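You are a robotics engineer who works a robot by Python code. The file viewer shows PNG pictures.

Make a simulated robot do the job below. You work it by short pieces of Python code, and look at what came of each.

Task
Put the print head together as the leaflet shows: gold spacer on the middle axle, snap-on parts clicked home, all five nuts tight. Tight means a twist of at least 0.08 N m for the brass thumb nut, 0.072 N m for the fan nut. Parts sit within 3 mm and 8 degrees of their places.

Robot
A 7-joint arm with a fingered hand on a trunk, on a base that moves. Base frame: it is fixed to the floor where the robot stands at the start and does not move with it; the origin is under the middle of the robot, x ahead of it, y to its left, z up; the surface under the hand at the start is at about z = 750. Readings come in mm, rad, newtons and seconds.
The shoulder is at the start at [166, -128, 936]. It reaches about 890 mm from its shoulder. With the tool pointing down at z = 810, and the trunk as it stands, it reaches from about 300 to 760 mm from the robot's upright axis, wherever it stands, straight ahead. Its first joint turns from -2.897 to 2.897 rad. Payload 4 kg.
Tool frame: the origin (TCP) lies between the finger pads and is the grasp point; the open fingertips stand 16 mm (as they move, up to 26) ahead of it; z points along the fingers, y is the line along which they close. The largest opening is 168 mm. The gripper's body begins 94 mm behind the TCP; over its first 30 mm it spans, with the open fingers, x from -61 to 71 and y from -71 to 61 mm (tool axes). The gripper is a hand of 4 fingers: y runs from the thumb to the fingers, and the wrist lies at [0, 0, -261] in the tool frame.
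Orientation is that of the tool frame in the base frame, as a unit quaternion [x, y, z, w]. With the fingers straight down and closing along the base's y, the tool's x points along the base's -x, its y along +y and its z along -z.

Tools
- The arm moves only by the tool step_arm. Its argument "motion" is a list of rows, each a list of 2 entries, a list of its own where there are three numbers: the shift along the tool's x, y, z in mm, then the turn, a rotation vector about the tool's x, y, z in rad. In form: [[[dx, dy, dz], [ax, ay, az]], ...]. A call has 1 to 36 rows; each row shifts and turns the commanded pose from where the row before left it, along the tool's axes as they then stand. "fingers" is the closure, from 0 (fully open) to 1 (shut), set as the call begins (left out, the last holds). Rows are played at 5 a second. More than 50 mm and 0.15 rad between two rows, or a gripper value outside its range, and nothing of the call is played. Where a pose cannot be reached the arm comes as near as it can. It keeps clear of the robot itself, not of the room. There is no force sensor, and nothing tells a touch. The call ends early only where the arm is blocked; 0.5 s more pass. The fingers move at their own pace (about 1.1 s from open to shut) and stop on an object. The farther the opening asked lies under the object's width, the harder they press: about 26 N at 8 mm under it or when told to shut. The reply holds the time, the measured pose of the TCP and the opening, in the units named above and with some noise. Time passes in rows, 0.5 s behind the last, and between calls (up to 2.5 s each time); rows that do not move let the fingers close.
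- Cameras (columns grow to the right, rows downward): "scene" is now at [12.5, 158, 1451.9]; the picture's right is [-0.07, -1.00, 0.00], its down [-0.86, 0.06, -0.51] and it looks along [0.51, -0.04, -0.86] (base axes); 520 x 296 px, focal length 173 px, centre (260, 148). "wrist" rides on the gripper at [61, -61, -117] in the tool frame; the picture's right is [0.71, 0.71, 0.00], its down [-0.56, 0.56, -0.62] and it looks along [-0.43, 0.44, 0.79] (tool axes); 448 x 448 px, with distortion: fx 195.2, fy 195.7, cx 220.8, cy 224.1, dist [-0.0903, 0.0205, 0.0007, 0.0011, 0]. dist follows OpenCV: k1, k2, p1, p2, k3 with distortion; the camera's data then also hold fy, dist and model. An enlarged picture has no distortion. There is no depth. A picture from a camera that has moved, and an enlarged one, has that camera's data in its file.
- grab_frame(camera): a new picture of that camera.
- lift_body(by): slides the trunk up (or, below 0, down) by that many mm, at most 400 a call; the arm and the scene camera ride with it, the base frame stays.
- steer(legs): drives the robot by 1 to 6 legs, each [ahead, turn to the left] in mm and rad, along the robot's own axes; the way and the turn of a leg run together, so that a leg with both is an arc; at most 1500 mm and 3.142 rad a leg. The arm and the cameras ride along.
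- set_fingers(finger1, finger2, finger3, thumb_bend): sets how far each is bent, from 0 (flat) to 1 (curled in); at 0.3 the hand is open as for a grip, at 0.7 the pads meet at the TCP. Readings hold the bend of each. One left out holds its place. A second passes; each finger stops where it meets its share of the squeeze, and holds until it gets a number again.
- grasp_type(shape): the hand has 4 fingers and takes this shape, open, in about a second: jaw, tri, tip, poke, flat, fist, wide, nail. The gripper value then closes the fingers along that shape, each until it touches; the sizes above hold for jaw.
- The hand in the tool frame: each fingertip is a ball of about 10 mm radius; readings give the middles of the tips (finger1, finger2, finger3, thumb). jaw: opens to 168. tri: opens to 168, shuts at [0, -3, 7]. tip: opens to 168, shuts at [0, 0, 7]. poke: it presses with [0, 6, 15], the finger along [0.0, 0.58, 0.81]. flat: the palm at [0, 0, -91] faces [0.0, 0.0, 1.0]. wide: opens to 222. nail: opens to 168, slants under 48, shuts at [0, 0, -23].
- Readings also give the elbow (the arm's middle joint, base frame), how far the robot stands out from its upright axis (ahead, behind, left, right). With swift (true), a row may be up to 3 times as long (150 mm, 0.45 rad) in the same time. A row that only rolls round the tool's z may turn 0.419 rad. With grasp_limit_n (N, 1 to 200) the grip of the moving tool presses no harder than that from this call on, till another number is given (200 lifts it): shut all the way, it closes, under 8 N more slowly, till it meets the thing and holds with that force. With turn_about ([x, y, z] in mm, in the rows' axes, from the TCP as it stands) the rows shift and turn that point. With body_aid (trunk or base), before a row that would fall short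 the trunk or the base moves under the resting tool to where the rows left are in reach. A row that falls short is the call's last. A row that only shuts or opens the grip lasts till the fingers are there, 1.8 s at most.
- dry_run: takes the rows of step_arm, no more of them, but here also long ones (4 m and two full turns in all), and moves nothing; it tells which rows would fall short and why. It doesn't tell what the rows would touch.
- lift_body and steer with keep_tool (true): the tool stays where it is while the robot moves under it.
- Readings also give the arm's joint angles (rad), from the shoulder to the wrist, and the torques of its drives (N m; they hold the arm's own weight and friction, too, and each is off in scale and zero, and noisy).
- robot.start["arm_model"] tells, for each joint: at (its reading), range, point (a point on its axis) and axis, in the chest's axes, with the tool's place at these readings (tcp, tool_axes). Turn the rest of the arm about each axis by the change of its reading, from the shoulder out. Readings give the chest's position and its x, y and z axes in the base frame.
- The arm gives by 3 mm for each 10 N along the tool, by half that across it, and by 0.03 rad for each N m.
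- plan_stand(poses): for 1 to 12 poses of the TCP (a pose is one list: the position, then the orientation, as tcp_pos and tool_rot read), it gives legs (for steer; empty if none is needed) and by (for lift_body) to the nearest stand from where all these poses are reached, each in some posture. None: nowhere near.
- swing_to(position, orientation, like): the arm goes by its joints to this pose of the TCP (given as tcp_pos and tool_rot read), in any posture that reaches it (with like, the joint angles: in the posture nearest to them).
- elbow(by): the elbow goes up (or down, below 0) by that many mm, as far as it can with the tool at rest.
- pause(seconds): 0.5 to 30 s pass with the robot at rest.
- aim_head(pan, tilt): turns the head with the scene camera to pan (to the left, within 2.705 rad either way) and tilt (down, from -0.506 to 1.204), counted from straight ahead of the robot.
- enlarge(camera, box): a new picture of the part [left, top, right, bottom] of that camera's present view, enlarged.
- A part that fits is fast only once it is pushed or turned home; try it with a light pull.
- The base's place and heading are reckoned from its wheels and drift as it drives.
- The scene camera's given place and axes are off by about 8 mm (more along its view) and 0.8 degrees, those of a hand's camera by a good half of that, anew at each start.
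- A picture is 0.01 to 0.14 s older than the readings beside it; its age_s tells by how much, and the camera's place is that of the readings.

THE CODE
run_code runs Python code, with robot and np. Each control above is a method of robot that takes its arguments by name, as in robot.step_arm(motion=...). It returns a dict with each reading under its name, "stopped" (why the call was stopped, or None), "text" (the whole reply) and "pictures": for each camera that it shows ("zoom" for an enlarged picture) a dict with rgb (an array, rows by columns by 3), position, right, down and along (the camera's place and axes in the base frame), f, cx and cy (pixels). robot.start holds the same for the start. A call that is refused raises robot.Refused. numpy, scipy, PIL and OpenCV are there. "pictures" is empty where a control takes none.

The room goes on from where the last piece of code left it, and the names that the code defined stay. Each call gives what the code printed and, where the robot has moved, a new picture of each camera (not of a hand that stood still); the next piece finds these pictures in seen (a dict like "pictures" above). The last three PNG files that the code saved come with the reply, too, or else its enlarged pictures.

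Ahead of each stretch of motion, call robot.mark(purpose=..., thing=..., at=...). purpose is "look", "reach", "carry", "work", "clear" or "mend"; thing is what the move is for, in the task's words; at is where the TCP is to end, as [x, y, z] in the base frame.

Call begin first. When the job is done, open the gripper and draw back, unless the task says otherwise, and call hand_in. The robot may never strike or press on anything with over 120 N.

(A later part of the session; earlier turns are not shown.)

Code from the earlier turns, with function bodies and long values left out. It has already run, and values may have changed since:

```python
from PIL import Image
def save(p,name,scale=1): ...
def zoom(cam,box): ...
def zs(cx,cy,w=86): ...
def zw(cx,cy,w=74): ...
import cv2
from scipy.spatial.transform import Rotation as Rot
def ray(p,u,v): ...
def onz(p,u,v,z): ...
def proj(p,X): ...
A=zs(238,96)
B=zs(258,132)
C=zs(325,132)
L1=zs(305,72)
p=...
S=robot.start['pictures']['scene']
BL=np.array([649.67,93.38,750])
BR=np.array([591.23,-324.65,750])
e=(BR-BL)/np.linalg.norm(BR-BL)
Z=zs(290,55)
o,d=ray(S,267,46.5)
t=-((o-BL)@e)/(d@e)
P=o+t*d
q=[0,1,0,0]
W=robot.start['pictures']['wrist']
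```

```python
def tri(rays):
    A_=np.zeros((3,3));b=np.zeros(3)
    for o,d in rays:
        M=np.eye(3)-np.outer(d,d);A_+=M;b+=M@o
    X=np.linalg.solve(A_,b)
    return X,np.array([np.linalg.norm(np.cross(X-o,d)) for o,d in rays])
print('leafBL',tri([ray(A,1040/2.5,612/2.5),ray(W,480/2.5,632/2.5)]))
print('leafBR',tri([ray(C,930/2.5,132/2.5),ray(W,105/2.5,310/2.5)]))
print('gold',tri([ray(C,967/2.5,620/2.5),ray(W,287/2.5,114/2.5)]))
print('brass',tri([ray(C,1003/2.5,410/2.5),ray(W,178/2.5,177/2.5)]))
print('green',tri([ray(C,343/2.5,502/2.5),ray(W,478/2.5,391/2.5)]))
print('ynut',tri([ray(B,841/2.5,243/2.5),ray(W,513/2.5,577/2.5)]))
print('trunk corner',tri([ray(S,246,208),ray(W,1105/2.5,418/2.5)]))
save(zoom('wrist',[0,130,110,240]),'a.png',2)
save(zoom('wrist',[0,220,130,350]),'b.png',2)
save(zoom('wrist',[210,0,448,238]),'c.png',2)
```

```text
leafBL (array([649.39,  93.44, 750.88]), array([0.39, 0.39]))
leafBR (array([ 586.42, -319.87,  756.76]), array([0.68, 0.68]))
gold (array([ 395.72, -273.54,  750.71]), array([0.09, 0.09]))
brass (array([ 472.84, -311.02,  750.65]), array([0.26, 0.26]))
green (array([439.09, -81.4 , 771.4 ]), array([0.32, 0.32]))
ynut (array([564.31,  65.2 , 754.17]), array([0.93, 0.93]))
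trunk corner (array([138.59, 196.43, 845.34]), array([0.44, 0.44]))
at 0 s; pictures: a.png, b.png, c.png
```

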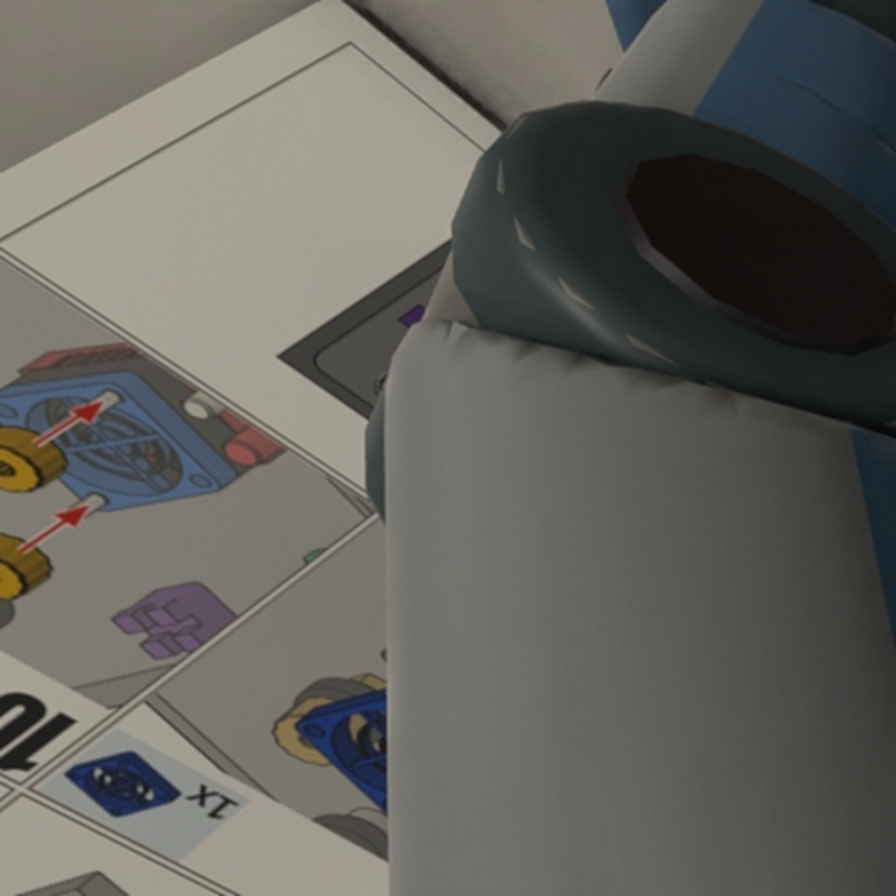

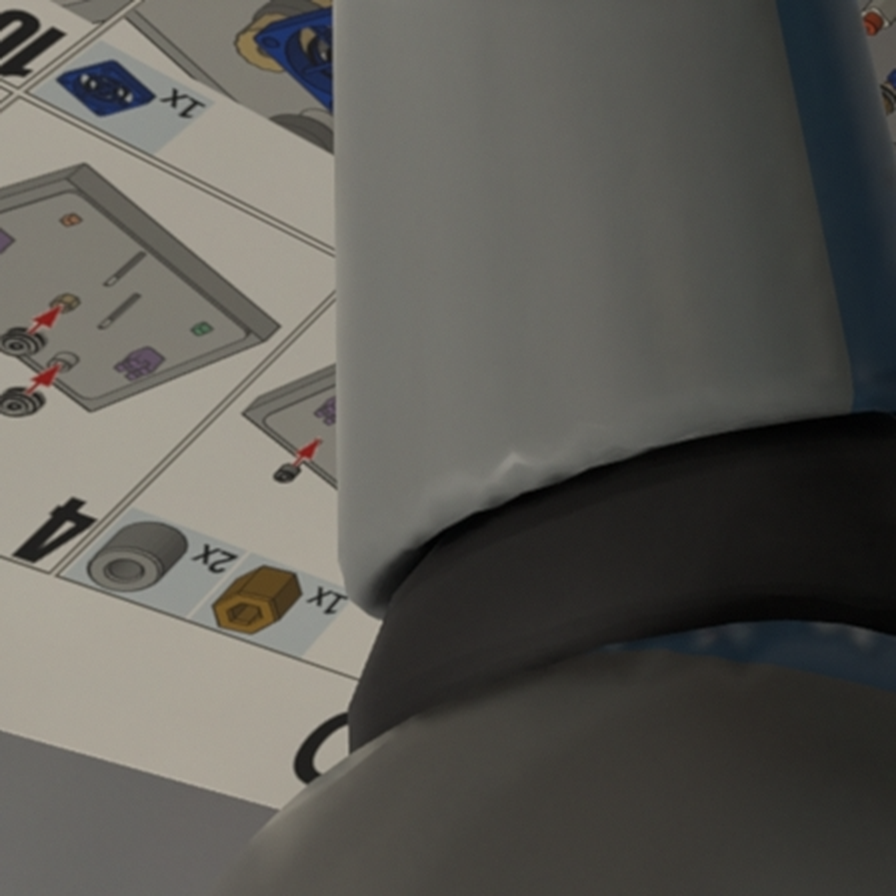

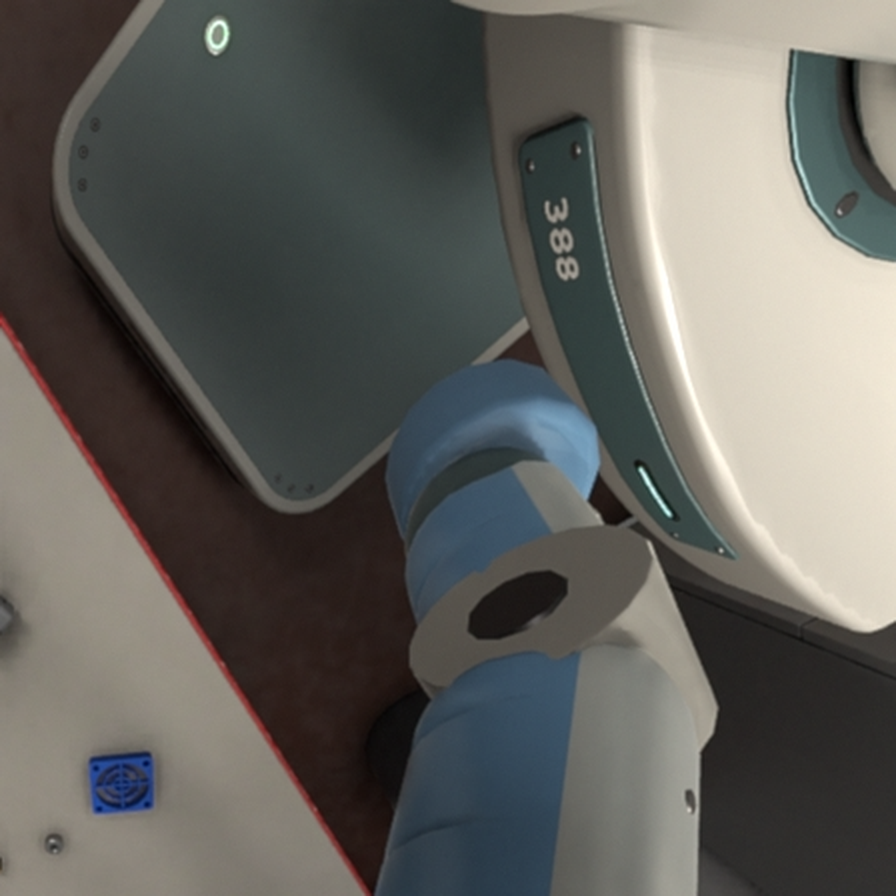

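```python
def crop(p,u,v,w,scale,h=None,gain=1.0):
    h=h or w
    im=Image.fromarray(np.clip(p['rgb'].astype(float)*gain,0,255).astype(np.uint8))
    return im.crop((int(u-w/2),int(v-h/2),int(u+w/2),int(v+h/2))).resize((int(w*scale),int(h*scale)),Image.BICUBIC)
def sheet(ims,name,cols=None):
    cols=cols or len(ims); rows=-(-len(ims)//cols)
    w=max(i.width for i in ims);h=max(i.height for i in ims)
    o=Image.new('RGB',(w*cols,h*rows))
    for k,i in enumerate(ims): o.paste(i,((k%cols)*w,(k//cols)*h))
    o.save(name)
p1=zw(20,207,30); p2=zw(228,257,24); p3=zs(249,122,20); p4=zs(302,85,20)
sheet([Image.fromarray(p['rgb']) for p in (p1,p2,p3,p4)],'a.png',2)
AM=robot.start['arm_model']
PT=np.array(AM['point']);AX=np.array(AM['axis']);AX/=np.linalg.norm(AX,axis=1)[:,None];Q0=np.array(AM['at']);RNG=np.array(AM['range'])
T0=np.array(AM['tcp']);R0=np.array(AM['tool_axes']).T
def fk(q,base=(0,0,0),cz=1016.6):
    R=np.eye(3);t=np.zeros(3);pts=[]
    for i in range(7):
        pts.append(R@PT[i]+t)
        Ri=Rot.from_rotvec(AX[i]*(q[i]-Q0[i])).as_matrix()
        t=t+R@(PT[i]-Ri@PT[i]);R=R@Ri
    Rb=Rot.from_euler('z',base[2]).as_matrix();tb=np.array([base[0],base[1],cz])
    pts.append(R@T0+t)
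    return Rb@pts[-1]+tb,Rb@R@R0,np.array(pts)@Rb.T+tb
from scipy.optimize import least_squares
def ik(p,R,base,cz=1016.6,q0=None):
    q0=Q0 if q0 is None else np.array(q0)
    def f(q):
        a,b,_=fk(q,base,cz)
        return np.r_[a-p,300*Rot.from_matrix(b@R.T).as_rotvec(),0.3*(q-q0)]
    s=least_squares(f,np.clip(q0,RNG[:,0]+1e-3,RNG[:,1]-1e-3),bounds=(RNG[:,0],RNG[:,1]))
    return s.x,np.linalg.norm(s.fun[:6])
def Rdown(yaw):  # yaw 0: closing along base y, camera at (-61,-61) from the TCP
    return Rot.from_euler('z',yaw).as_matrix()@np.diag([-1.,1,-1])
for base in [(125,0,0),(135,60,-0.14),(145,130,-0.14)]:
    print(base)
    for n,p in dict(plate=(485,-145,790),gold=(392,-269,765),guard=(445,82,765),clip=(587,174,765),ynut=(742,380,765),probe=(823,205,770),fclip=(881,73,765),fwheel=(913,129,765)).items():
        q,e=ik(np.array(p),Rdown(0),base); print(' ',n,q,round(e,1))
for u,v in [(490,50),(500,170),(530,320)]:
    o,d=ray(W,210+u*238/896,v*238/896); print([ (o+d*(z-o[2])/d[2]).round() for z in (800,750,700)])
for u,v in [(630,50),(640,170),(680,320)]:
    o,d=ray(W,210+u*238/896,v*238/896); print((o+d*(845-o[2])/d[2]).round())
```

```text
(125, 0, 0)
  plate [ 1.14 -1.16  0.06  2.54 -0.    0.55 -1.55] 0.0
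  gold [ 1.54 -1.07  0.15  2.56 -0.    0.43 -2.04] 0.0
  guard [ 0.73 -1.68  0.17  2.53 -0.    0.44 -0.62] 0.0
  clip [ 0.49 -1.27  0.49  1.99 -0.    0.66 -0.79] 0.0
  ynut [-0.2  -0.53  1.08  0.9  -0.    1.16 -0.85] 0.0
  probe [ 0.09 -0.52  1.05  0.95 -0.    1.15 -1.14] 0.0
  fclip [ 0.14 -0.32  1.19  0.7  -0.    1.25 -1.39] 0.0
  fwheel [-0.18  0.    1.42  0.26 -0.    1.43 -1.4 ] 15.1
(135, 60, -0.14)
  plate [ 1.16 -1.15  0.11  2.46 -0.    0.57 -1.72] 0.0
  gold [ 1.52 -1.03  0.24  2.41 -0.    0.48 -2.2 ] 0.0
  guard [ 0.81 -1.77  0.14  2.57 -0.    0.43 -0.75] 0.0
  clip [ 0.51 -1.36  0.45  2.07 -0.    0.62 -0.86] 0.0
  ynut [-0.13 -0.72  0.97  1.11 -0.    1.06 -0.86] 0.0
  probe [ 0.11 -0.64  0.97  1.09 -0.    1.08 -1.18] 0.0
  fclip [ 0.15 -0.42  1.13  0.82 -0.    1.2  -1.44] 0.0
  fwheel [-0.25 -0.    1.42  0.26 -0.    1.46 -1.46] 2.6
(145, 130, -0.14)
  plate [ 1.29 -1.05  0.19  2.35 -0.    0.6  -1.95] 0.0
  gold [ 1.59 -0.91  0.37  2.21 -0.    0.57 -2.39] 0.0
  guard [ 1.13 -1.83  0.14  2.57 -0.    0.43 -1.02] 0.0
  clip [ 0.65 -1.36  0.38  2.19 -0.    0.57 -1.  ] 0.0
  ynut [ 0.07 -0.87  0.85  1.33 -0.    0.96 -0.91] 0.0
  probe [ 0.27 -0.72  0.9   1.23 -0.    1.01 -1.26] 0.0
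  fclip [ 0.28 -0.46  1.09  0.9  -0.    1.16 -1.53] 0.0
  fwheel [ 0.04 -0.24  1.25  0.58 -0.    1.31 -1.5 ] 0.0
[array([164., -75., 800.]), array([141., -67., 750.]), array([117., -59., 700.])]
[array([174., -44., 800.]), array([153., -32., 750.]), array([131., -19., 700.])]
[array([186.,   6., 800.]), array([166.,  26., 750.]), array([146.,  46., 700.])]
[157. -54. 845.]
[163. -26. 845.]
[166.  22. 845.]
at 0 s; pictures: a.png
```

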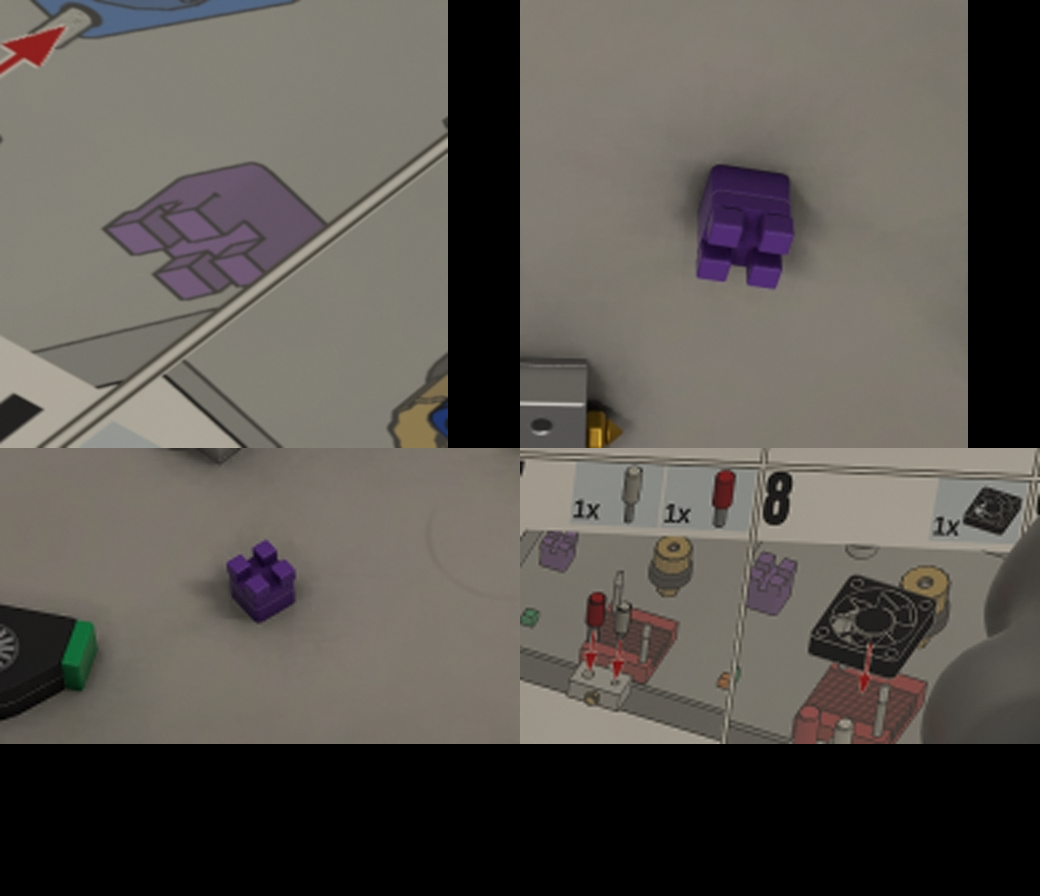

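```python
Z1=zoom('scene',[90,100,200,290]); save(Z1,'a.png',3)
Z2=zoom('scene',[40,0,260,130]); save(Z2,'b.png',2.5)
U=np.array([0.9904,-0.1385,0]);V=np.array([0.1385,0.9904,0])
def uv(P): return np.array([P@U,P@V,P[2]])
for px in [(105,263),(148,158),(112,263),(152,160)]:
    print(px,[uv(onz(S,*px,z)).round() for z in (0,80)])
for px in [(53,0),(100,56),(153,119)]:
    o,d=ray(S,*px); print(px,[uv(o+d*((u-o@U)/(d@U))).round() for u in (930,1000,1100)])
print(uv(onz(S,141,154,750)),uv(onz(S,178,73,750)))
```

```text
(105, 263) [array([-160., 1235.,    0.]), array([-152., 1175.,   80.])]
(148, 158) [array([ 665., 1264.,    0.]), array([ 628., 1203.,   80.])]
(112, 263) [array([-157., 1186.,    0.]), array([-149., 1129.,   80.])]
(152, 160) [array([ 647., 1218.,    0.]), array([ 611., 1160.,   80.])]
(53, 0) [array([ 930., 1196., 1107.]), array([1000., 1273., 1082.]), array([1100., 1384., 1045.])]
(100, 56) [array([ 930., 1191.,  836.]), array([1000., 1268.,  790.]), array([1100., 1378.,  725.])]
(153, 119) [array([ 930., 1180.,  256.]), array([1000., 1256.,  167.]), array([1100., 1365.,   39.])]
[334.53 733.17 750.  ] [919.79 744.29 750.  ]
at 0 s; pictures: a.png, b.png
```

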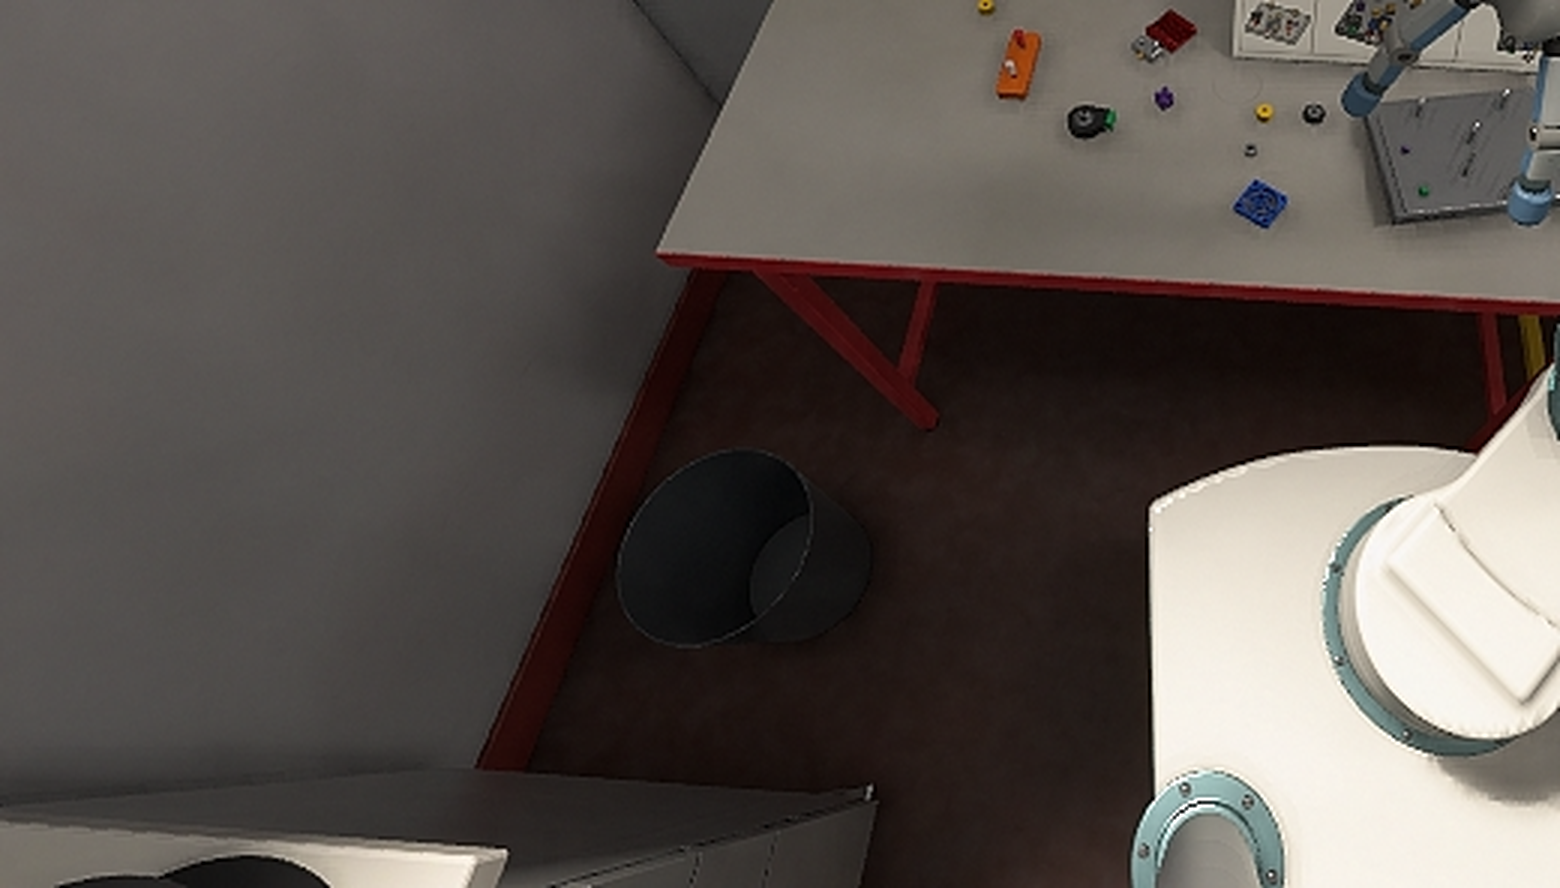

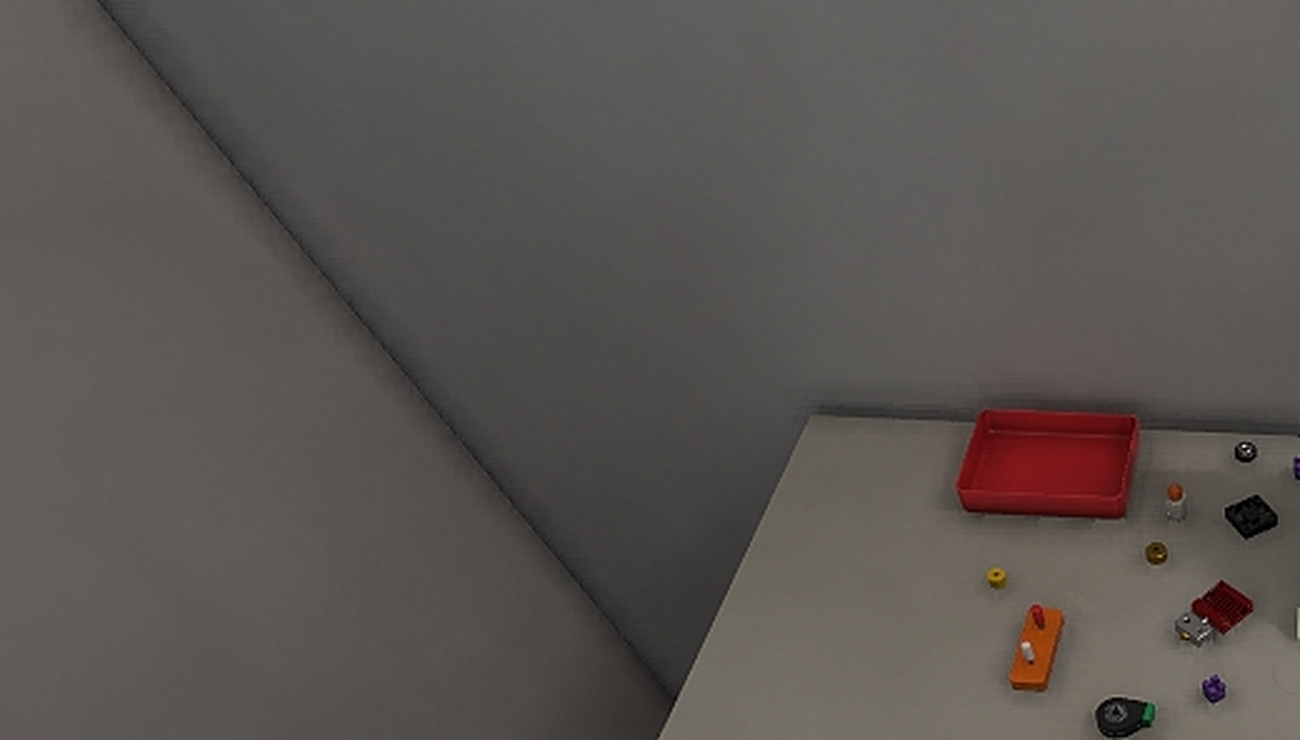

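```python
for n,px,z in [('foot',(935,425),0),('legtop',(760,270),720),('cab bottom',(872,797),0),('cab bottom2',(490,770),0),('bin',(820,640),0),('bin2',(872,560),0),('rleg',(1490,420),0),('rleg',(1490,420),300)]:
    print(n,uv(onz(Z1,px[0]/3,px[1]/3,z)).round(), onz(Z1,px[0]/3,px[1]/3,z).round())
for z in (0,400,800,900,1000): print(z,onz(Z1,505/3,850/3,z).round())
for base in [(160,240,-0.14)]:
    for n,p in dict(plate=(485,-145,790),gold=(392,-269,765),guard=(445,82,765),clip=(587,174,765),ynut=(742,380,765),probe=(823,205,770),fclip=(881,73,765),fwheel=(913,129,765)).items():
        q,e=ik(np.array(p),Rdown(0),base); print(' ',n,q,round(e,1))
```

```text
foot [389. 697.   0.] [482. 637.   0.]
legtop [337. 647. 720.] [423. 594. 720.]
cab bottom [-163.  653.    0.] [-71. 670.   0.]
cab bottom2 [-170. 1231.    0.] [   2. 1242.    0.]
bin [ 33. 795.   0.] [143. 783.   0.]
bin2 [156. 746.   0.] [258. 717.   0.]
rleg [ 469. -311.    0.] [ 422. -373.    0.]
rleg [ 370. -214.  300.] [ 337. -263.  300.]
0 [ -97. 1184.   -0.]
400 [-67. 902. 400.]
800 [-37. 619. 800.]
900 [-29. 548. 900.]
1000 [ -22.  477. 1000.]
  plate [ 1.42 -0.89  0.37  2.08 -0.    0.69 -2.24] 0.0
  gold [ 1.61 -0.72  0.59  1.82 -0.    0.73 -2.6 ] 0.0
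  guard [ 1.43 -1.64  0.14  2.57 -0.    0.43 -1.5 ] 0.0
  clip [ 0.85 -1.28  0.31  2.31 -0.    0.53 -1.28] 0.0
  ynut [ 0.33 -1.01  0.72  1.59 -0.    0.84 -1.03] 0.0
  probe [ 0.48 -0.76  0.83  1.35 -0.    0.96 -1.42] 0.0
  fclip [ 0.43 -0.43  1.09  0.89 -0.    1.16 -1.7 ] 0.0
  fwheel [ 0.24 -0.3   1.2   0.68 -0.    1.26 -1.65] 0.0
at 0 s; pictures: none, as the robot has not moved
```

```python
LAST={}
def show(r,keys=('stopped','time_s','tcp_pos','tool_rot','grip_width','bend','fingertips','joint angles','joint torques','robot x, y, heading','chest position')):
    for k in keys:
        if k in r: print(k,r[k])
def rec(r):
    global LAST
    if 'tcp_pos' in r: LAST=r
    if r.get('stopped'): print('STOPPED',r['stopped'])
    return r
robot.mark(purpose='reach',thing='purple clip',at=[525,125,1010])
r=rec(robot.steer(legs=[[0,1.225],[266,0],[0,-1.365],[65,0]]))
print(r['text'])
```

```text
time_s: 9.2
tcp_pos: [517.2, 120.5, 1011.5]
tool_rot: [0.078, 0.997, -0.001, -0.001]
grip_width: 167.8
shape: jaw
bend: [0.3, 0.3, 0.3, 0.3]
fingertips: [[93.2, 0.8, 7.3], [-0.1, 92.4, 7.3], [-93.3, 0.4, 7.1], [0.1, -92.7, 7.5]]
joint angles: [0.881, -1.168, -0.394, 2.093, 0.007, 1.443, -1.292]
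joint torques: [-0.11, -0.57, -3.64, -5.94, 0.05, -0.08, -0.07]
elbow: [233.9, 83.4, 1273.6]
trunk travel left (down, up): [-500.0, 90.0]
robot x, y, heading: [151.6, 241.7, -0.158]
stands out: [483.0, 262.0, 267.0, 267.0]
chest position: [156.2, 245.4, 1015.4]
chest axes: [[0.9881, -0.154, 0.0002], [0.154, 0.9881, 0.0], [-0.0002, 0.0, 1.0]]
head pan, tilt: [-0.07, 1.037]
at 9 s; pictures: scene, wrist
```

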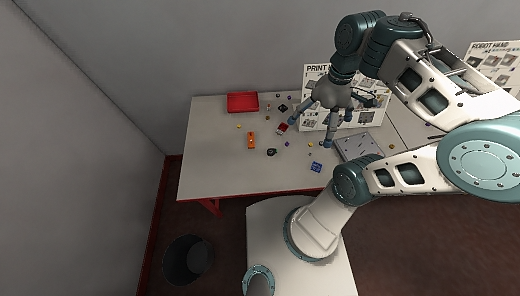

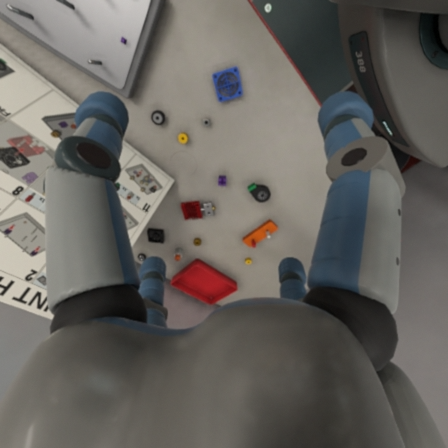

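```python
S2=seen['scene'];W2=seen['wrist']
D1=zs(285,108); save(D1,'a.png',2.5)
D2=zs(360,148); save(D2,'b.png',2.5)
D3=zs(355,110); save(D3,'c.png',2.5)
```

```text
at 9 s; pictures: a.png, b.png, c.png
```

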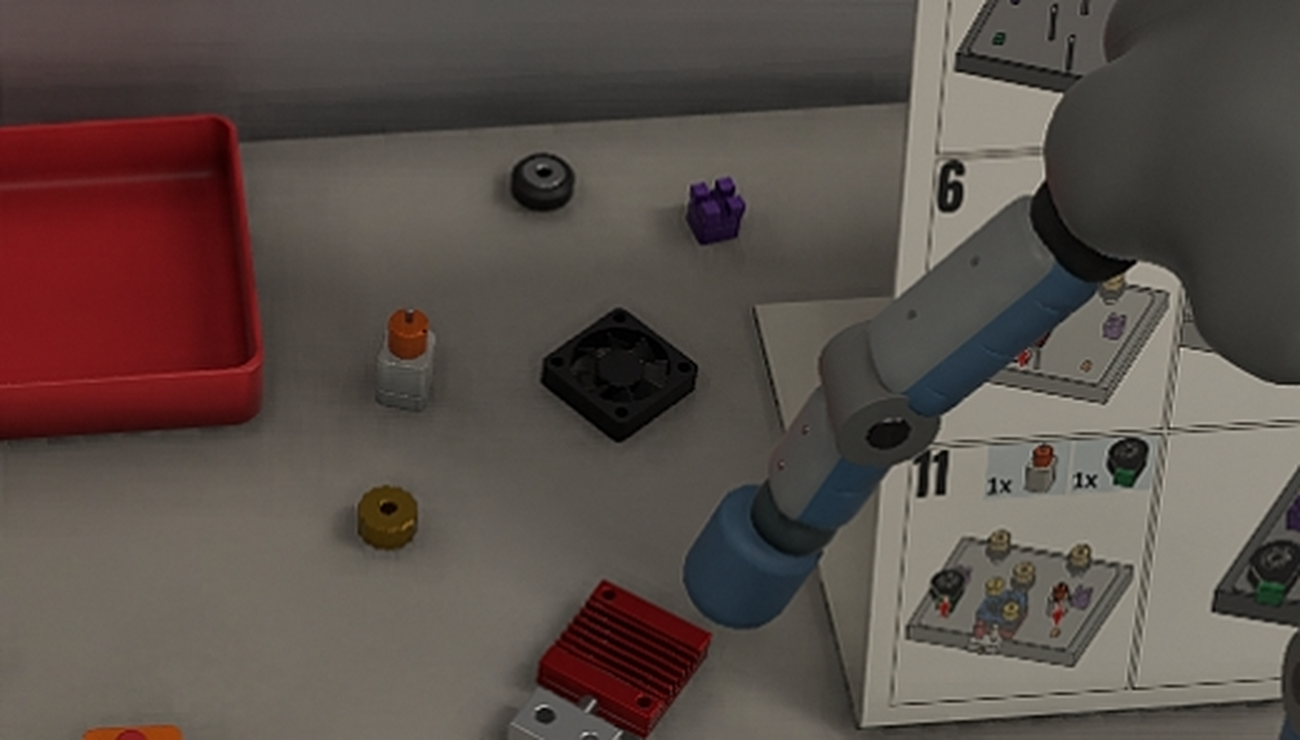

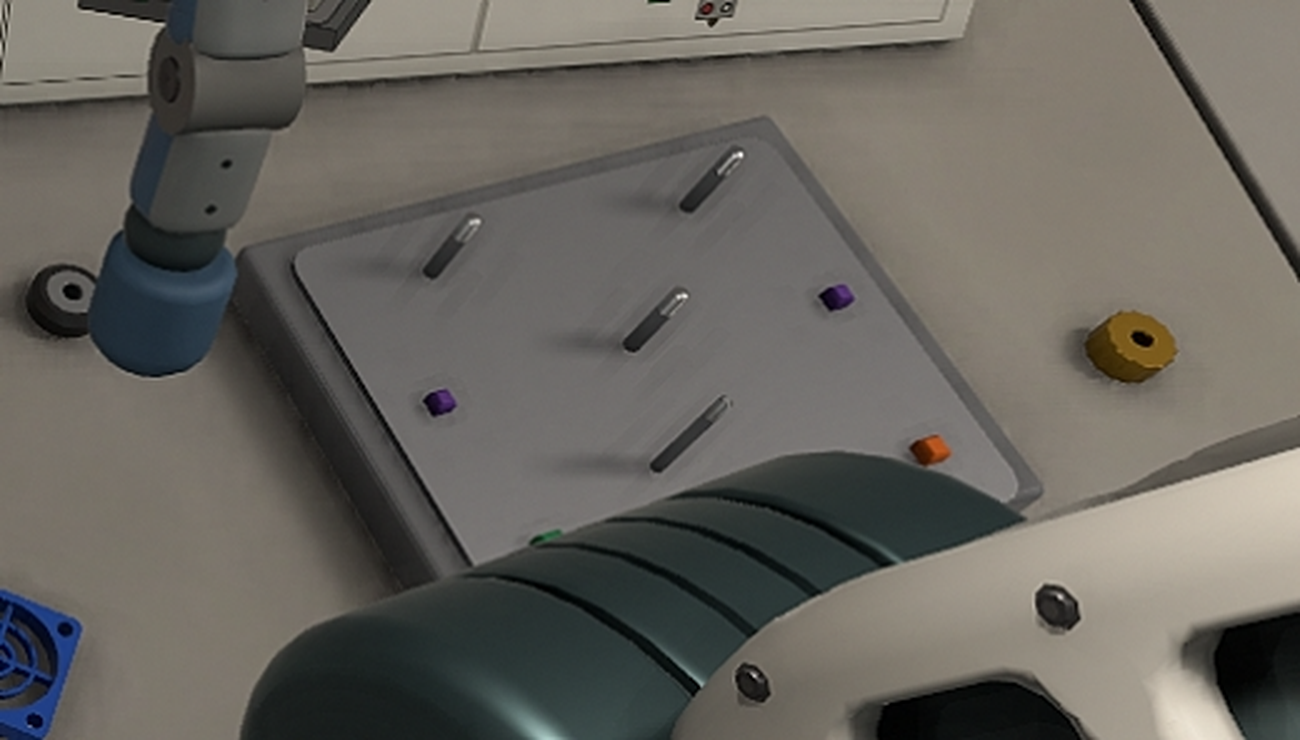

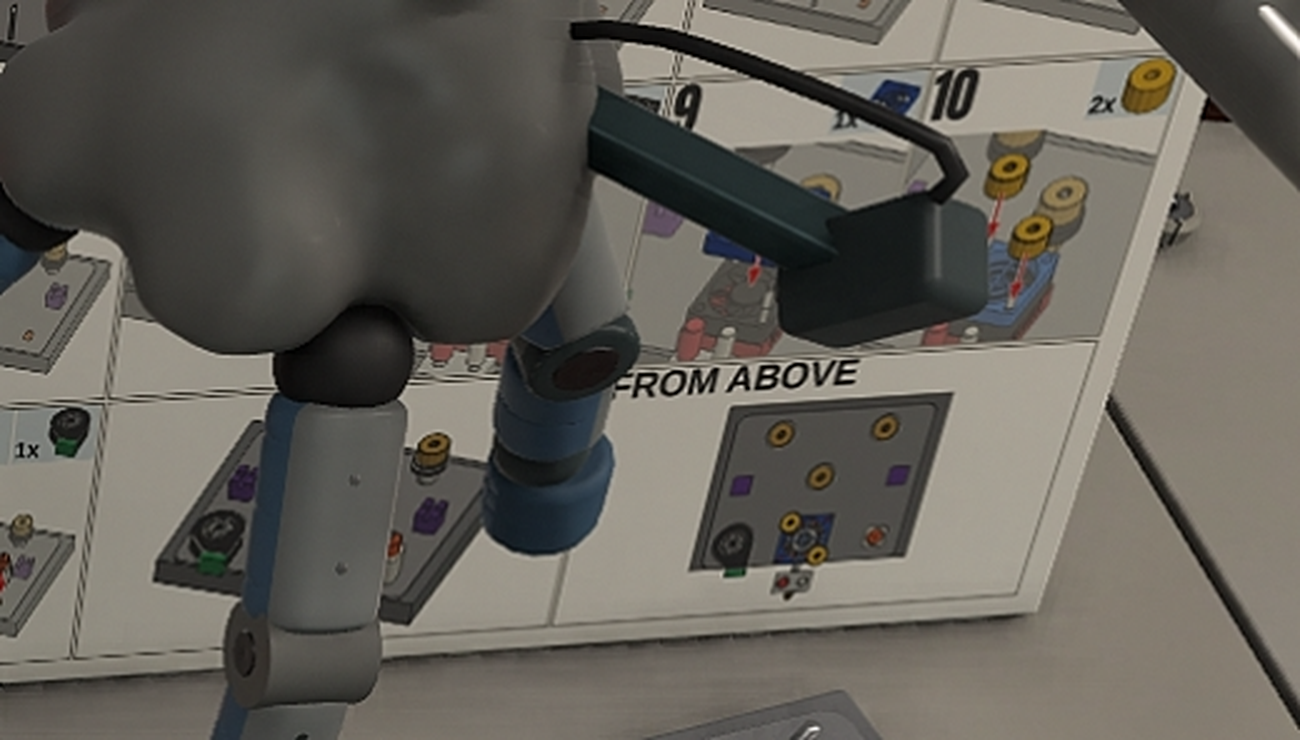

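```python
for i in range(5):
    r=robot.grab_frame(camera='wrist'); p=r['pictures']['wrist']
    print(p['position'],np.array2string(p['right'],precision=4),np.array2string(p['along'],precision=4),[k for k in r if k not in('pictures',)])
print(r['text'])
for i in range(3):
    p=zw(222,180); print(p['position'],np.array2string(p['right'],precision=4),p['f'],p['cx'],p['cy'])
save(p,'a.png',2)
save(zs(363,122,30),'b.png',2)
r=robot.dry_run(motion=[[[0,0,100],[0,0,0]]]); print(r)
```

```text
[ 447.1   69.2 1127.1] [-0.5898  0.8075 -0.0015] [ 0.497   0.3615 -0.7888] ['stopped', 'text', 'taken']
[ 447.1   69.2 1127.1] [-0.5898  0.8075 -0.0015] [ 0.497   0.3615 -0.7888] ['stopped', 'text', 'taken']
[ 447.1   69.2 1127.1] [-0.5898  0.8075 -0.0015] [ 0.497   0.3615 -0.7888] ['stopped', 'text', 'taken']
[ 447.1   69.2 1127.1] [-0.5898  0.8075 -0.0015] [ 0.497   0.3615 -0.7888] ['stopped', 'text', 'taken']
[ 447.1   69.2 1127.1] [-0.5898  0.8075 -0.0015] [ 0.497   0.3615 -0.7888] ['stopped', 'text', 'taken']
taken
[ 447.1   69.2 1127.1] [-0.5898  0.8075 -0.0015] 1158.4 216.9 489.7
[ 447.1   69.2 1127.1] [-0.5898  0.8075 -0.0015] 1158.4 216.9 489.7
[ 447.1   69.2 1127.1] [-0.5898  0.8075 -0.0015] 1158.4 216.9 489.7
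{'stopped': None, 'text': 'every row is in reach\nfingertips at the last pose, as now bent (base frame): [[427.0, 134.0, 903.0], [533.0, 212.0, 903.0], [610.0, 106.0, 903.0], [504.0, 28.0, 904.0]]', 'every row is in reach': '', 'fingertips at the last pose, as now bent (base frame)': [[427.0, 134.0, 903.0], [533.0, 212.0, 903.0], [610.0, 106.0, 903.0], [504.0, 28.0, 904.0]], 'pictures': {}}
at 9 s; pictures: scene, wrist, a.png, b.png
```

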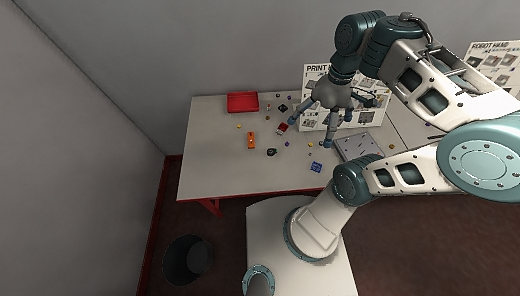

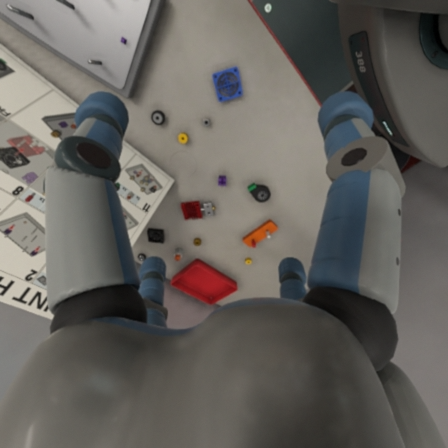

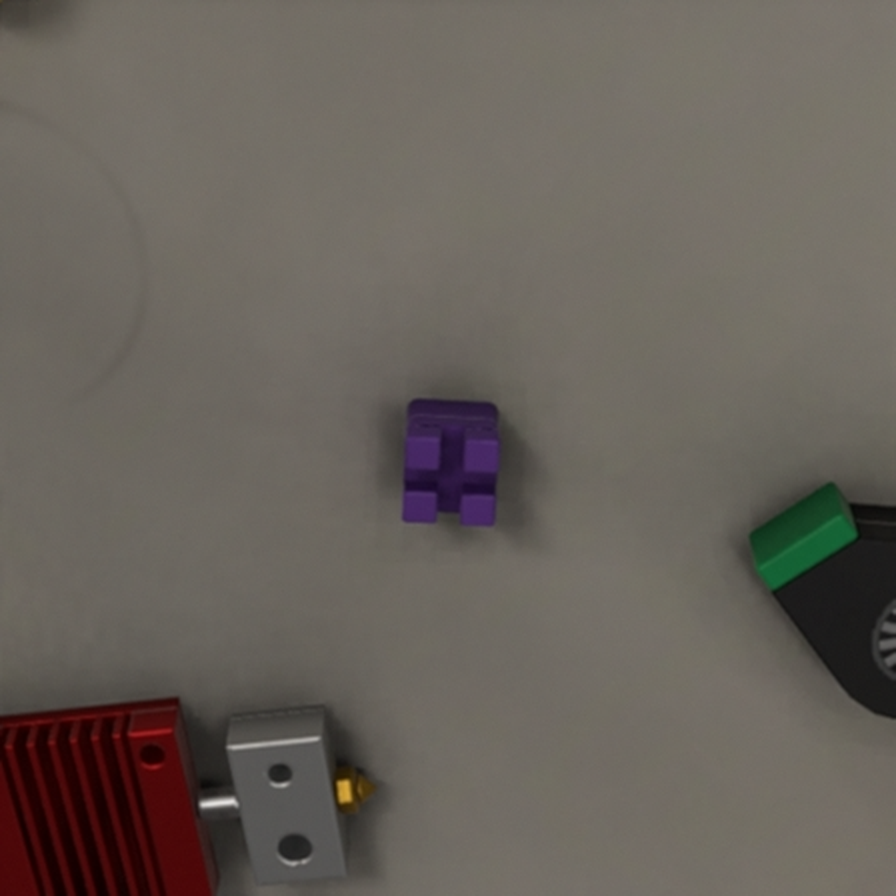

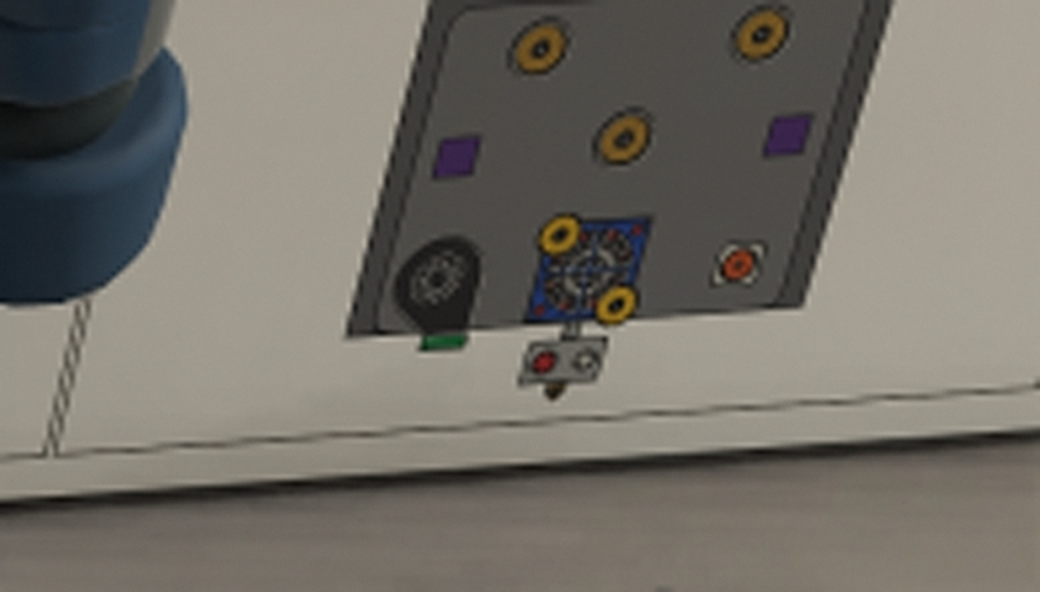

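```python
np.set_printoptions(precision=3,suppress=True,linewidth=150)
from scipy.spatial.transform import Slerp
def meas(r=None):
    r=r or LAST
    return np.array(r['tcp_pos'],float),Rot.from_quat(r['tool_rot']).as_matrix()
CMD=list(meas())
def yaw_of(R): return np.arctan2(-R[0,1],R[1,1])
def make_path(wps,v=45.,w=0.14,blend=25.,acc=0.45,vend=0.25):
    """wps: list of (p,R); returns dense rounded path sampled in rows"""
    P=[np.array(CMD[0],float)]+[np.array(p,float) for p,_ in wps]
    Rs=[CMD[1]]+[R for _,R in wps]
    # dense polyline
    ps=[P[0]];rs=[Rot.from_matrix(Rs[0])];seg=[0]
    for i in range(len(P)-1):
        rv=Rot.from_matrix(Rs[i].T@Rs[i+1]).as_rotvec()
        L=max(np.linalg.norm(P[i+1]-P[i]),np.linalg.norm(rv)*v/w); n=max(1,int(np.ceil(L/1.0)))
        for k in range(1,n+1):
            ps.append(P[i]+(P[i+1]-P[i])*k/n); rs.append(Rot.from_matrix(Rs[i])*Rot.from_rotvec(rv*k/n))
    ps=np.array(ps);rs=Rot.concatenate(rs);N=len(ps)
    if len(wps)>1 and blend>0:
        sm=ps.copy()
        for i in range(N):
            h=int(min(blend,i,N-1-i)); sm[i]=ps[i-h:i+h+1].mean(0)
        ps=sm
    ds=np.maximum(np.linalg.norm(np.diff(ps,axis=0),axis=1)/v,(rs[:-1].inv()*rs[1:]).magnitude()/w)+1e-9
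    s=np.r_[0,np.cumsum(ds)];L=s[-1]
    n=1
    while True:
        k=np.arange(n); prof=np.minimum(1,np.minimum(acc*(k+1),vend+acc*(n-1-k)))
        if prof.sum()>=L: break
        n+=1
    t=np.cumsum(prof)/prof.sum()*L; t[-1]=L
    sl=Slerp(s,rs)
    return [(np.array([np.interp(x,s,ps[:,j]) for j in range(3)]),sl(min(x,L)).as_matrix()) for x in t]
def to_rows(poses):
    p,R=CMD;rows=[]
    for p2,R2 in poses:
        rows.append([(R.T@(p2-p)).tolist(),Rot.from_matrix(R.T@R2).as_rotvec().tolist()]);p,R=p2,R2
    return rows
LOG=[]
def play(poses,**kw):
    r=None
    while poses:
        part,poses=poses[:36],poses[36:]
        r=rec(robot.step_arm(motion=to_rows(part),**kw)); kw.pop('fingers',None)
        CMD[0],CMD[1]=part[-1][0].copy(),part[-1][1].copy()
        LOG.append((r['time_s'],CMD[0].copy(),CMD[1].copy(),meas(r),r['joint angles'],r['joint torques']))
        if r.get('stopped'): print(r['text']); break
    return r
def status(r=None):
    r=r or LAST; p,R=meas(r)
    print('t',r['time_s'],'tcp',p,'err',p-CMD[0],'roterr',Rot.from_matrix(R@CMD[1].T).as_rotvec(),'yaw %.1f'%np.degrees(yaw_of(R)),'w',r['grip_width'])
    print('   q',r['joint angles'],'tau',r['joint torques'],'chest z',r['chest position'][2])
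def go(wps,v=45.,w=0.14,blend=25.,dry=False,quiet=False,**kw):
    poses=make_path(wps,v,w,blend)
    if dry:
        d=robot.dry_run(motion=to_rows(poses[::-1][::max(1,-(-len(poses)//36))][::-1])); print(len(poses),d['text']); return d
    r=play(poses,**kw)
    if not quiet: status(r)
    return r
D=np.radians
def Ry(deg): return Rdown(D(deg))
pz=zw(222,180)
print([onz(pz,u/2,v/2,769) for u,v in [(406,434),(499,438),(495,525),(402,521)]])
robot.mark(purpose='reach',thing='purple clip',at=[587,174,768])
r=rec(robot.grasp_type(shape='tip')); show(r)
go([((565,160,900),Ry(20))],fingers=0.7); show(LAST)
```

```text
[array([582.994, 162.079, 769.   ]), array([574.47 , 174.936, 769.   ]), array([587.516, 183.962, 769.   ]), array([596.242, 170.769, 769.   ])]
stopped None
time_s 10.1
tcp_pos [517.3, 120.5, 1011.4]
tool_rot [0.078, 0.997, -0.001, -0.001]
grip_width 167.8
bend [0.08, 0.3, 0.08, 0.3]
fingertips [[120.1, 0.0, -9.9], [-0.1, 92.4, 7.3], [-120.1, -0.4, -9.1], [0.1, -92.7, 7.5]]
joint angles [0.881, -1.168, -0.394, 2.093, 0.007, 1.443, -1.292]
joint torques [0.02, -0.55, -3.31, -5.74, -0.06, -0.09, -0.05]
robot x, y, heading [151.4, 241.7, -0.158]
chest position [156.2, 245.4, 1015.4]
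t 11.8 tcp [566.9 160.1 901.2] err [1.9 0.1 1.2] roterr [-0.001 -0.006  0.003] yaw 20.1 w 63.6
   q [0.805, -1.196, -0.134, 2.258, 0.005, 1.014, -1.688] tau [0.56, -0.95, -6.43, -5.1, 0.06, -0.18, 0.04] chest z 1015.4
stopped None
time_s 11.8
tcp_pos [566.9, 160.1, 901.2]
tool_rot [-0.175, 0.985, -0.001, 0.003]
grip_width 63.6
bend [0.05, 0.53, 0.05, 0.56]
fingertips [[124.2, 0.3, -12.7], [0.4, 44.7, 6.5], [-123.4, -0.2, -12.9], [0.0, -38.2, 6.9]]
joint angles [0.805, -1.196, -0.134, 2.258, 0.005, 1.014, -1.688]
joint torques [0.56, -0.95, -6.43, -5.1, 0.06, -0.18, 0.04]
robot x, y, heading [151.4, 241.7, -0.158]
chest position [156.2, 245.4, 1015.4]
at 12 s; pictures: scene, wrist, 051_zoom.png
```

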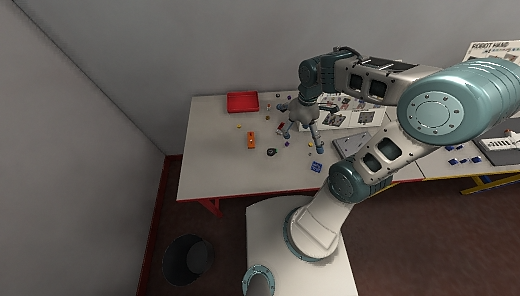

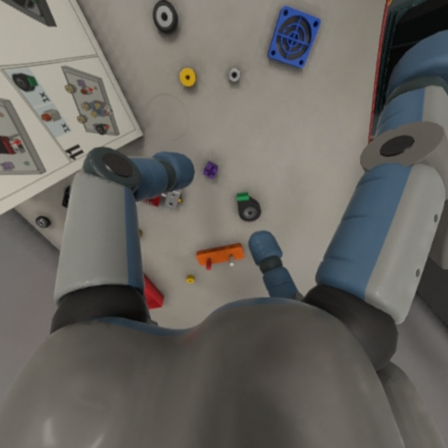

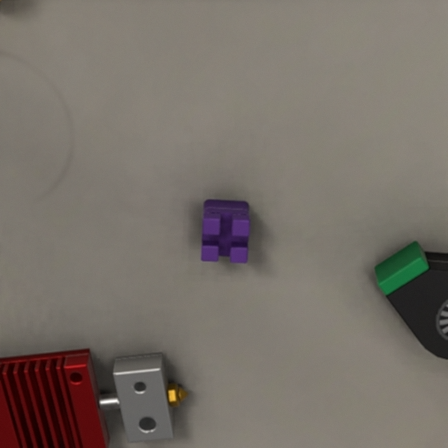

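```python
import time,pickle
FM=1160.
def mosaic(y1=305,step=68,w=75,x0=0,x1=448,y0=0):
    Wd,Hd=3100,2200;cx,cy=1550.,1550.
    out=np.zeros((Hd,Wd,3),np.uint8);best=np.full((Hd,Wd),1e9,np.float32)
    xs=np.linspace(x0+w/2,x1-w/2,int(np.ceil((x1-x0-w)/step))+1);ys=np.linspace(y0+w/2,y1-w/2,int(np.ceil((y1-y0-w)/step))+1)
    yy,xx=np.mgrid[0:448,0:448].astype(np.float32);cen=np.maximum(abs(xx-223.5),abs(yy-223.5))
    for y in ys:
        for x in xs:
            p=zw(x,y,w); k=FM/p['f']
            M=np.array([[k,0,cx-k*p['cx']],[0,k,cy-k*p['cy']]])
            a=np.floor(M@[0,0,1]).astype(int).clip(0,[Wd-1,Hd-1]);b=np.ceil(M@[448,448,1]).astype(int).clip(1,[Wd,Hd])
            if (b-a).min()<2: continue
            M[:,2]-=a; sz=tuple(int(t) for t in b-a)
            im=cv2.warpAffine(p['rgb'],M,sz,flags=cv2.INTER_CUBIC,borderMode=cv2.BORDER_REPLICATE)
            c=cv2.warpAffine(cen,M,sz,borderValue=1e9)
            sl=(slice(a[1],b[1]),slice(a[0],b[0])); m=c<best[sl]
            out[sl][m]=im[m];best[sl][m]=c[m]
    q={k:p[k] for k in('position','right','down','along')};q.update(rgb=out,f=FM,cx=cx,cy=cy)
    return q
t0=time.time();M1=mosaic();print(time.time()-t0)
print(M1['position'],seen['wrist']['position'])
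save(M1,'a.png',0.5)
p=zw(40,40,75);print(p['f'],p['cx'],p['cy'])
p=zw(220,40,75);print(p['f'],p['cx'],p['cy'])
```

```text
28.904046297073364
[ 529.2   80.8 1016.5] [ 529.1   80.6 1016.9]
1007.7 1259.5 1274.7
966.5 230.4 1210.2
at 12 s; pictures: a.png
```

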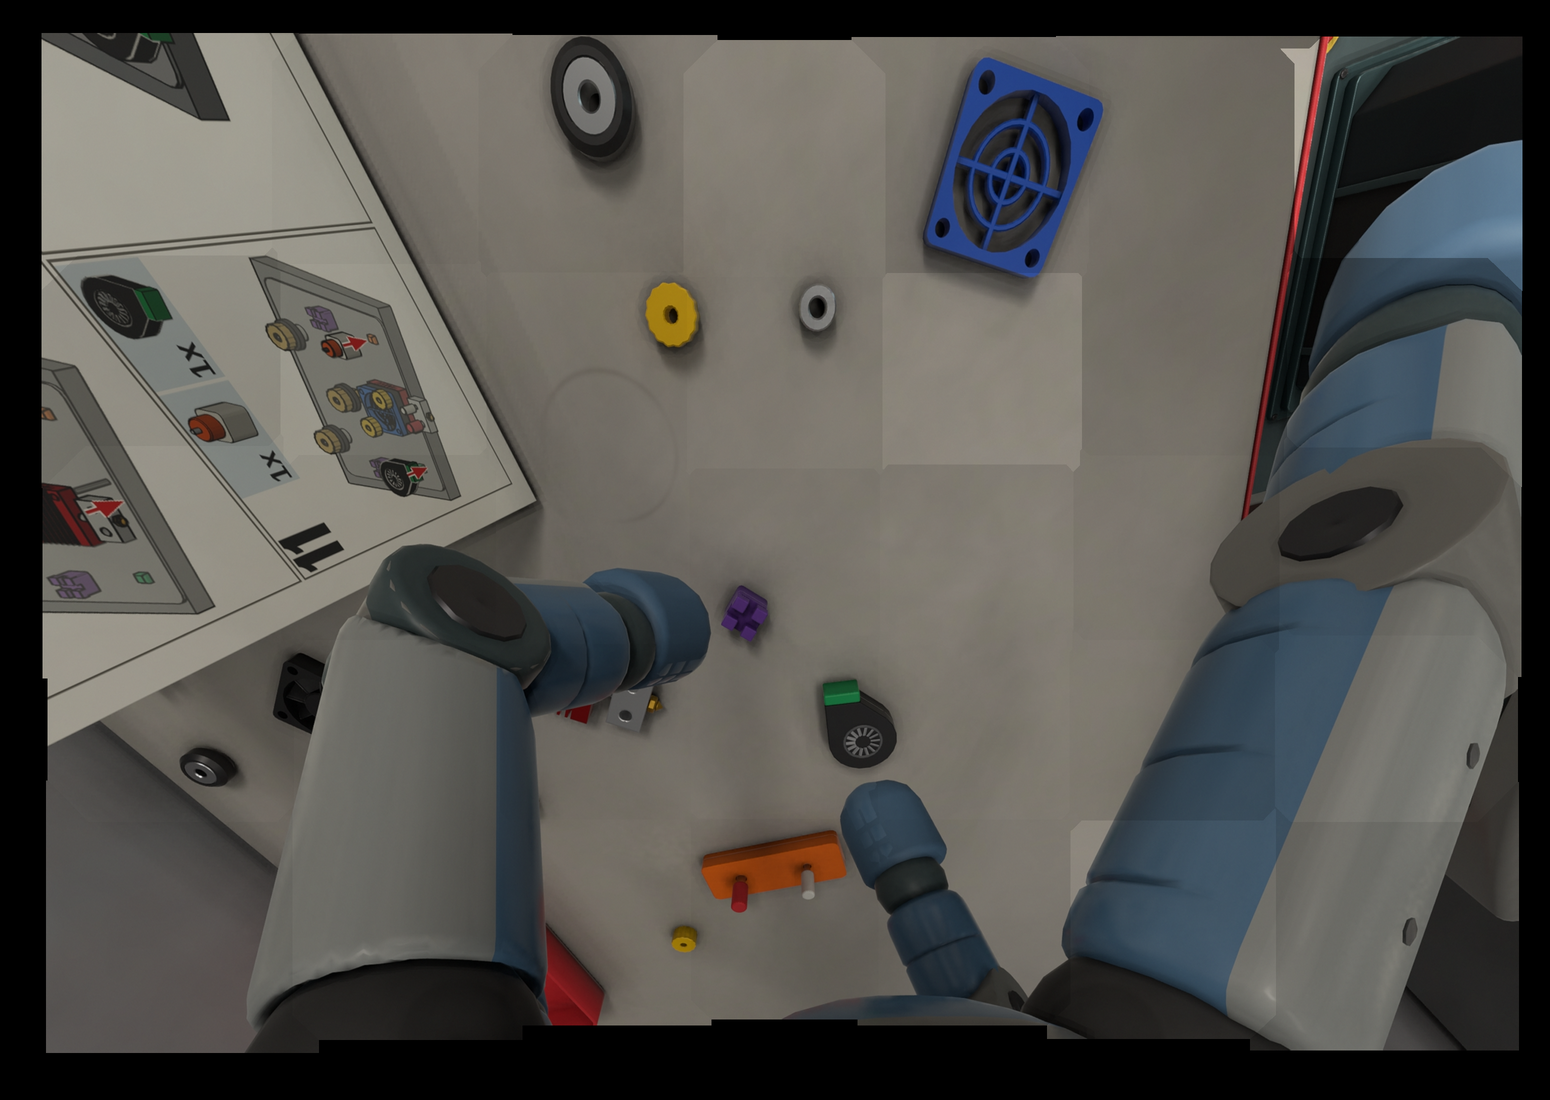

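```python
def ortho(p,c,z,half,res=0.1,yaw=0.):
    """top view on the plane z round c=(x,y); picture up = +x (turned by yaw), picture left = +y"""
    hx,hy=(half,half) if np.isscalar(half) else half
    n0,n1=int(2*hx/res),int(2*hy/res)
    a=hx-(np.arange(n0)+.5)*res;b=hy-(np.arange(n1)+.5)*res
    Aa,Bb=np.meshgrid(a,b,indexing='ij');cs,sn=np.cos(yaw),np.sin(yaw)
    X=np.stack([c[0]+cs*Aa-sn*Bb,c[1]+sn*Aa+cs*Bb,np.full_like(Aa,z)],-1)-p['position']
    zz=X@p['along'];u=p['cx']+p['f']*(X@p['right'])/zz;v=p['cy']+p['f']*(X@p['down'])/zz
    return cv2.remap(p['rgb'],u.astype(np.float32),v.astype(np.float32),cv2.INTER_CUBIC)
def grid(img,half,res,step=5,gain=1.0):
    img=np.clip(img.astype(float)*gain,0,255).astype(np.uint8).copy();H,Wd=img.shape[:2]
    for k in range(-40,41):
        x=int(round(Wd/2+k*step/res));y=int(round(H/2+k*step/res));L=10 if k else 25
        if 0<=x<Wd: cv2.line(img,(x,0),(x,L),(0,255,0));cv2.line(img,(x,H-L),(x,H),(0,255,0))
        if 0<=y<H: cv2.line(img,(0,y),(L,y),(0,255,0));cv2.line(img,(Wd-L,y),(Wd,y),(0,255,0))
    cv2.drawMarker(img,(Wd//2,H//2),(0,255,0),cv2.MARKER_CROSS,14,1)
    return Image.fromarray(img)
sheet([grid(ortho(p,(585,173),z,20,0.1,D(35)),20,0.1,gain=1.8) for z in (769,765) for p in (pz,M1)],'a.png',2)
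```

```text
at 12 s; pictures: a.png
```

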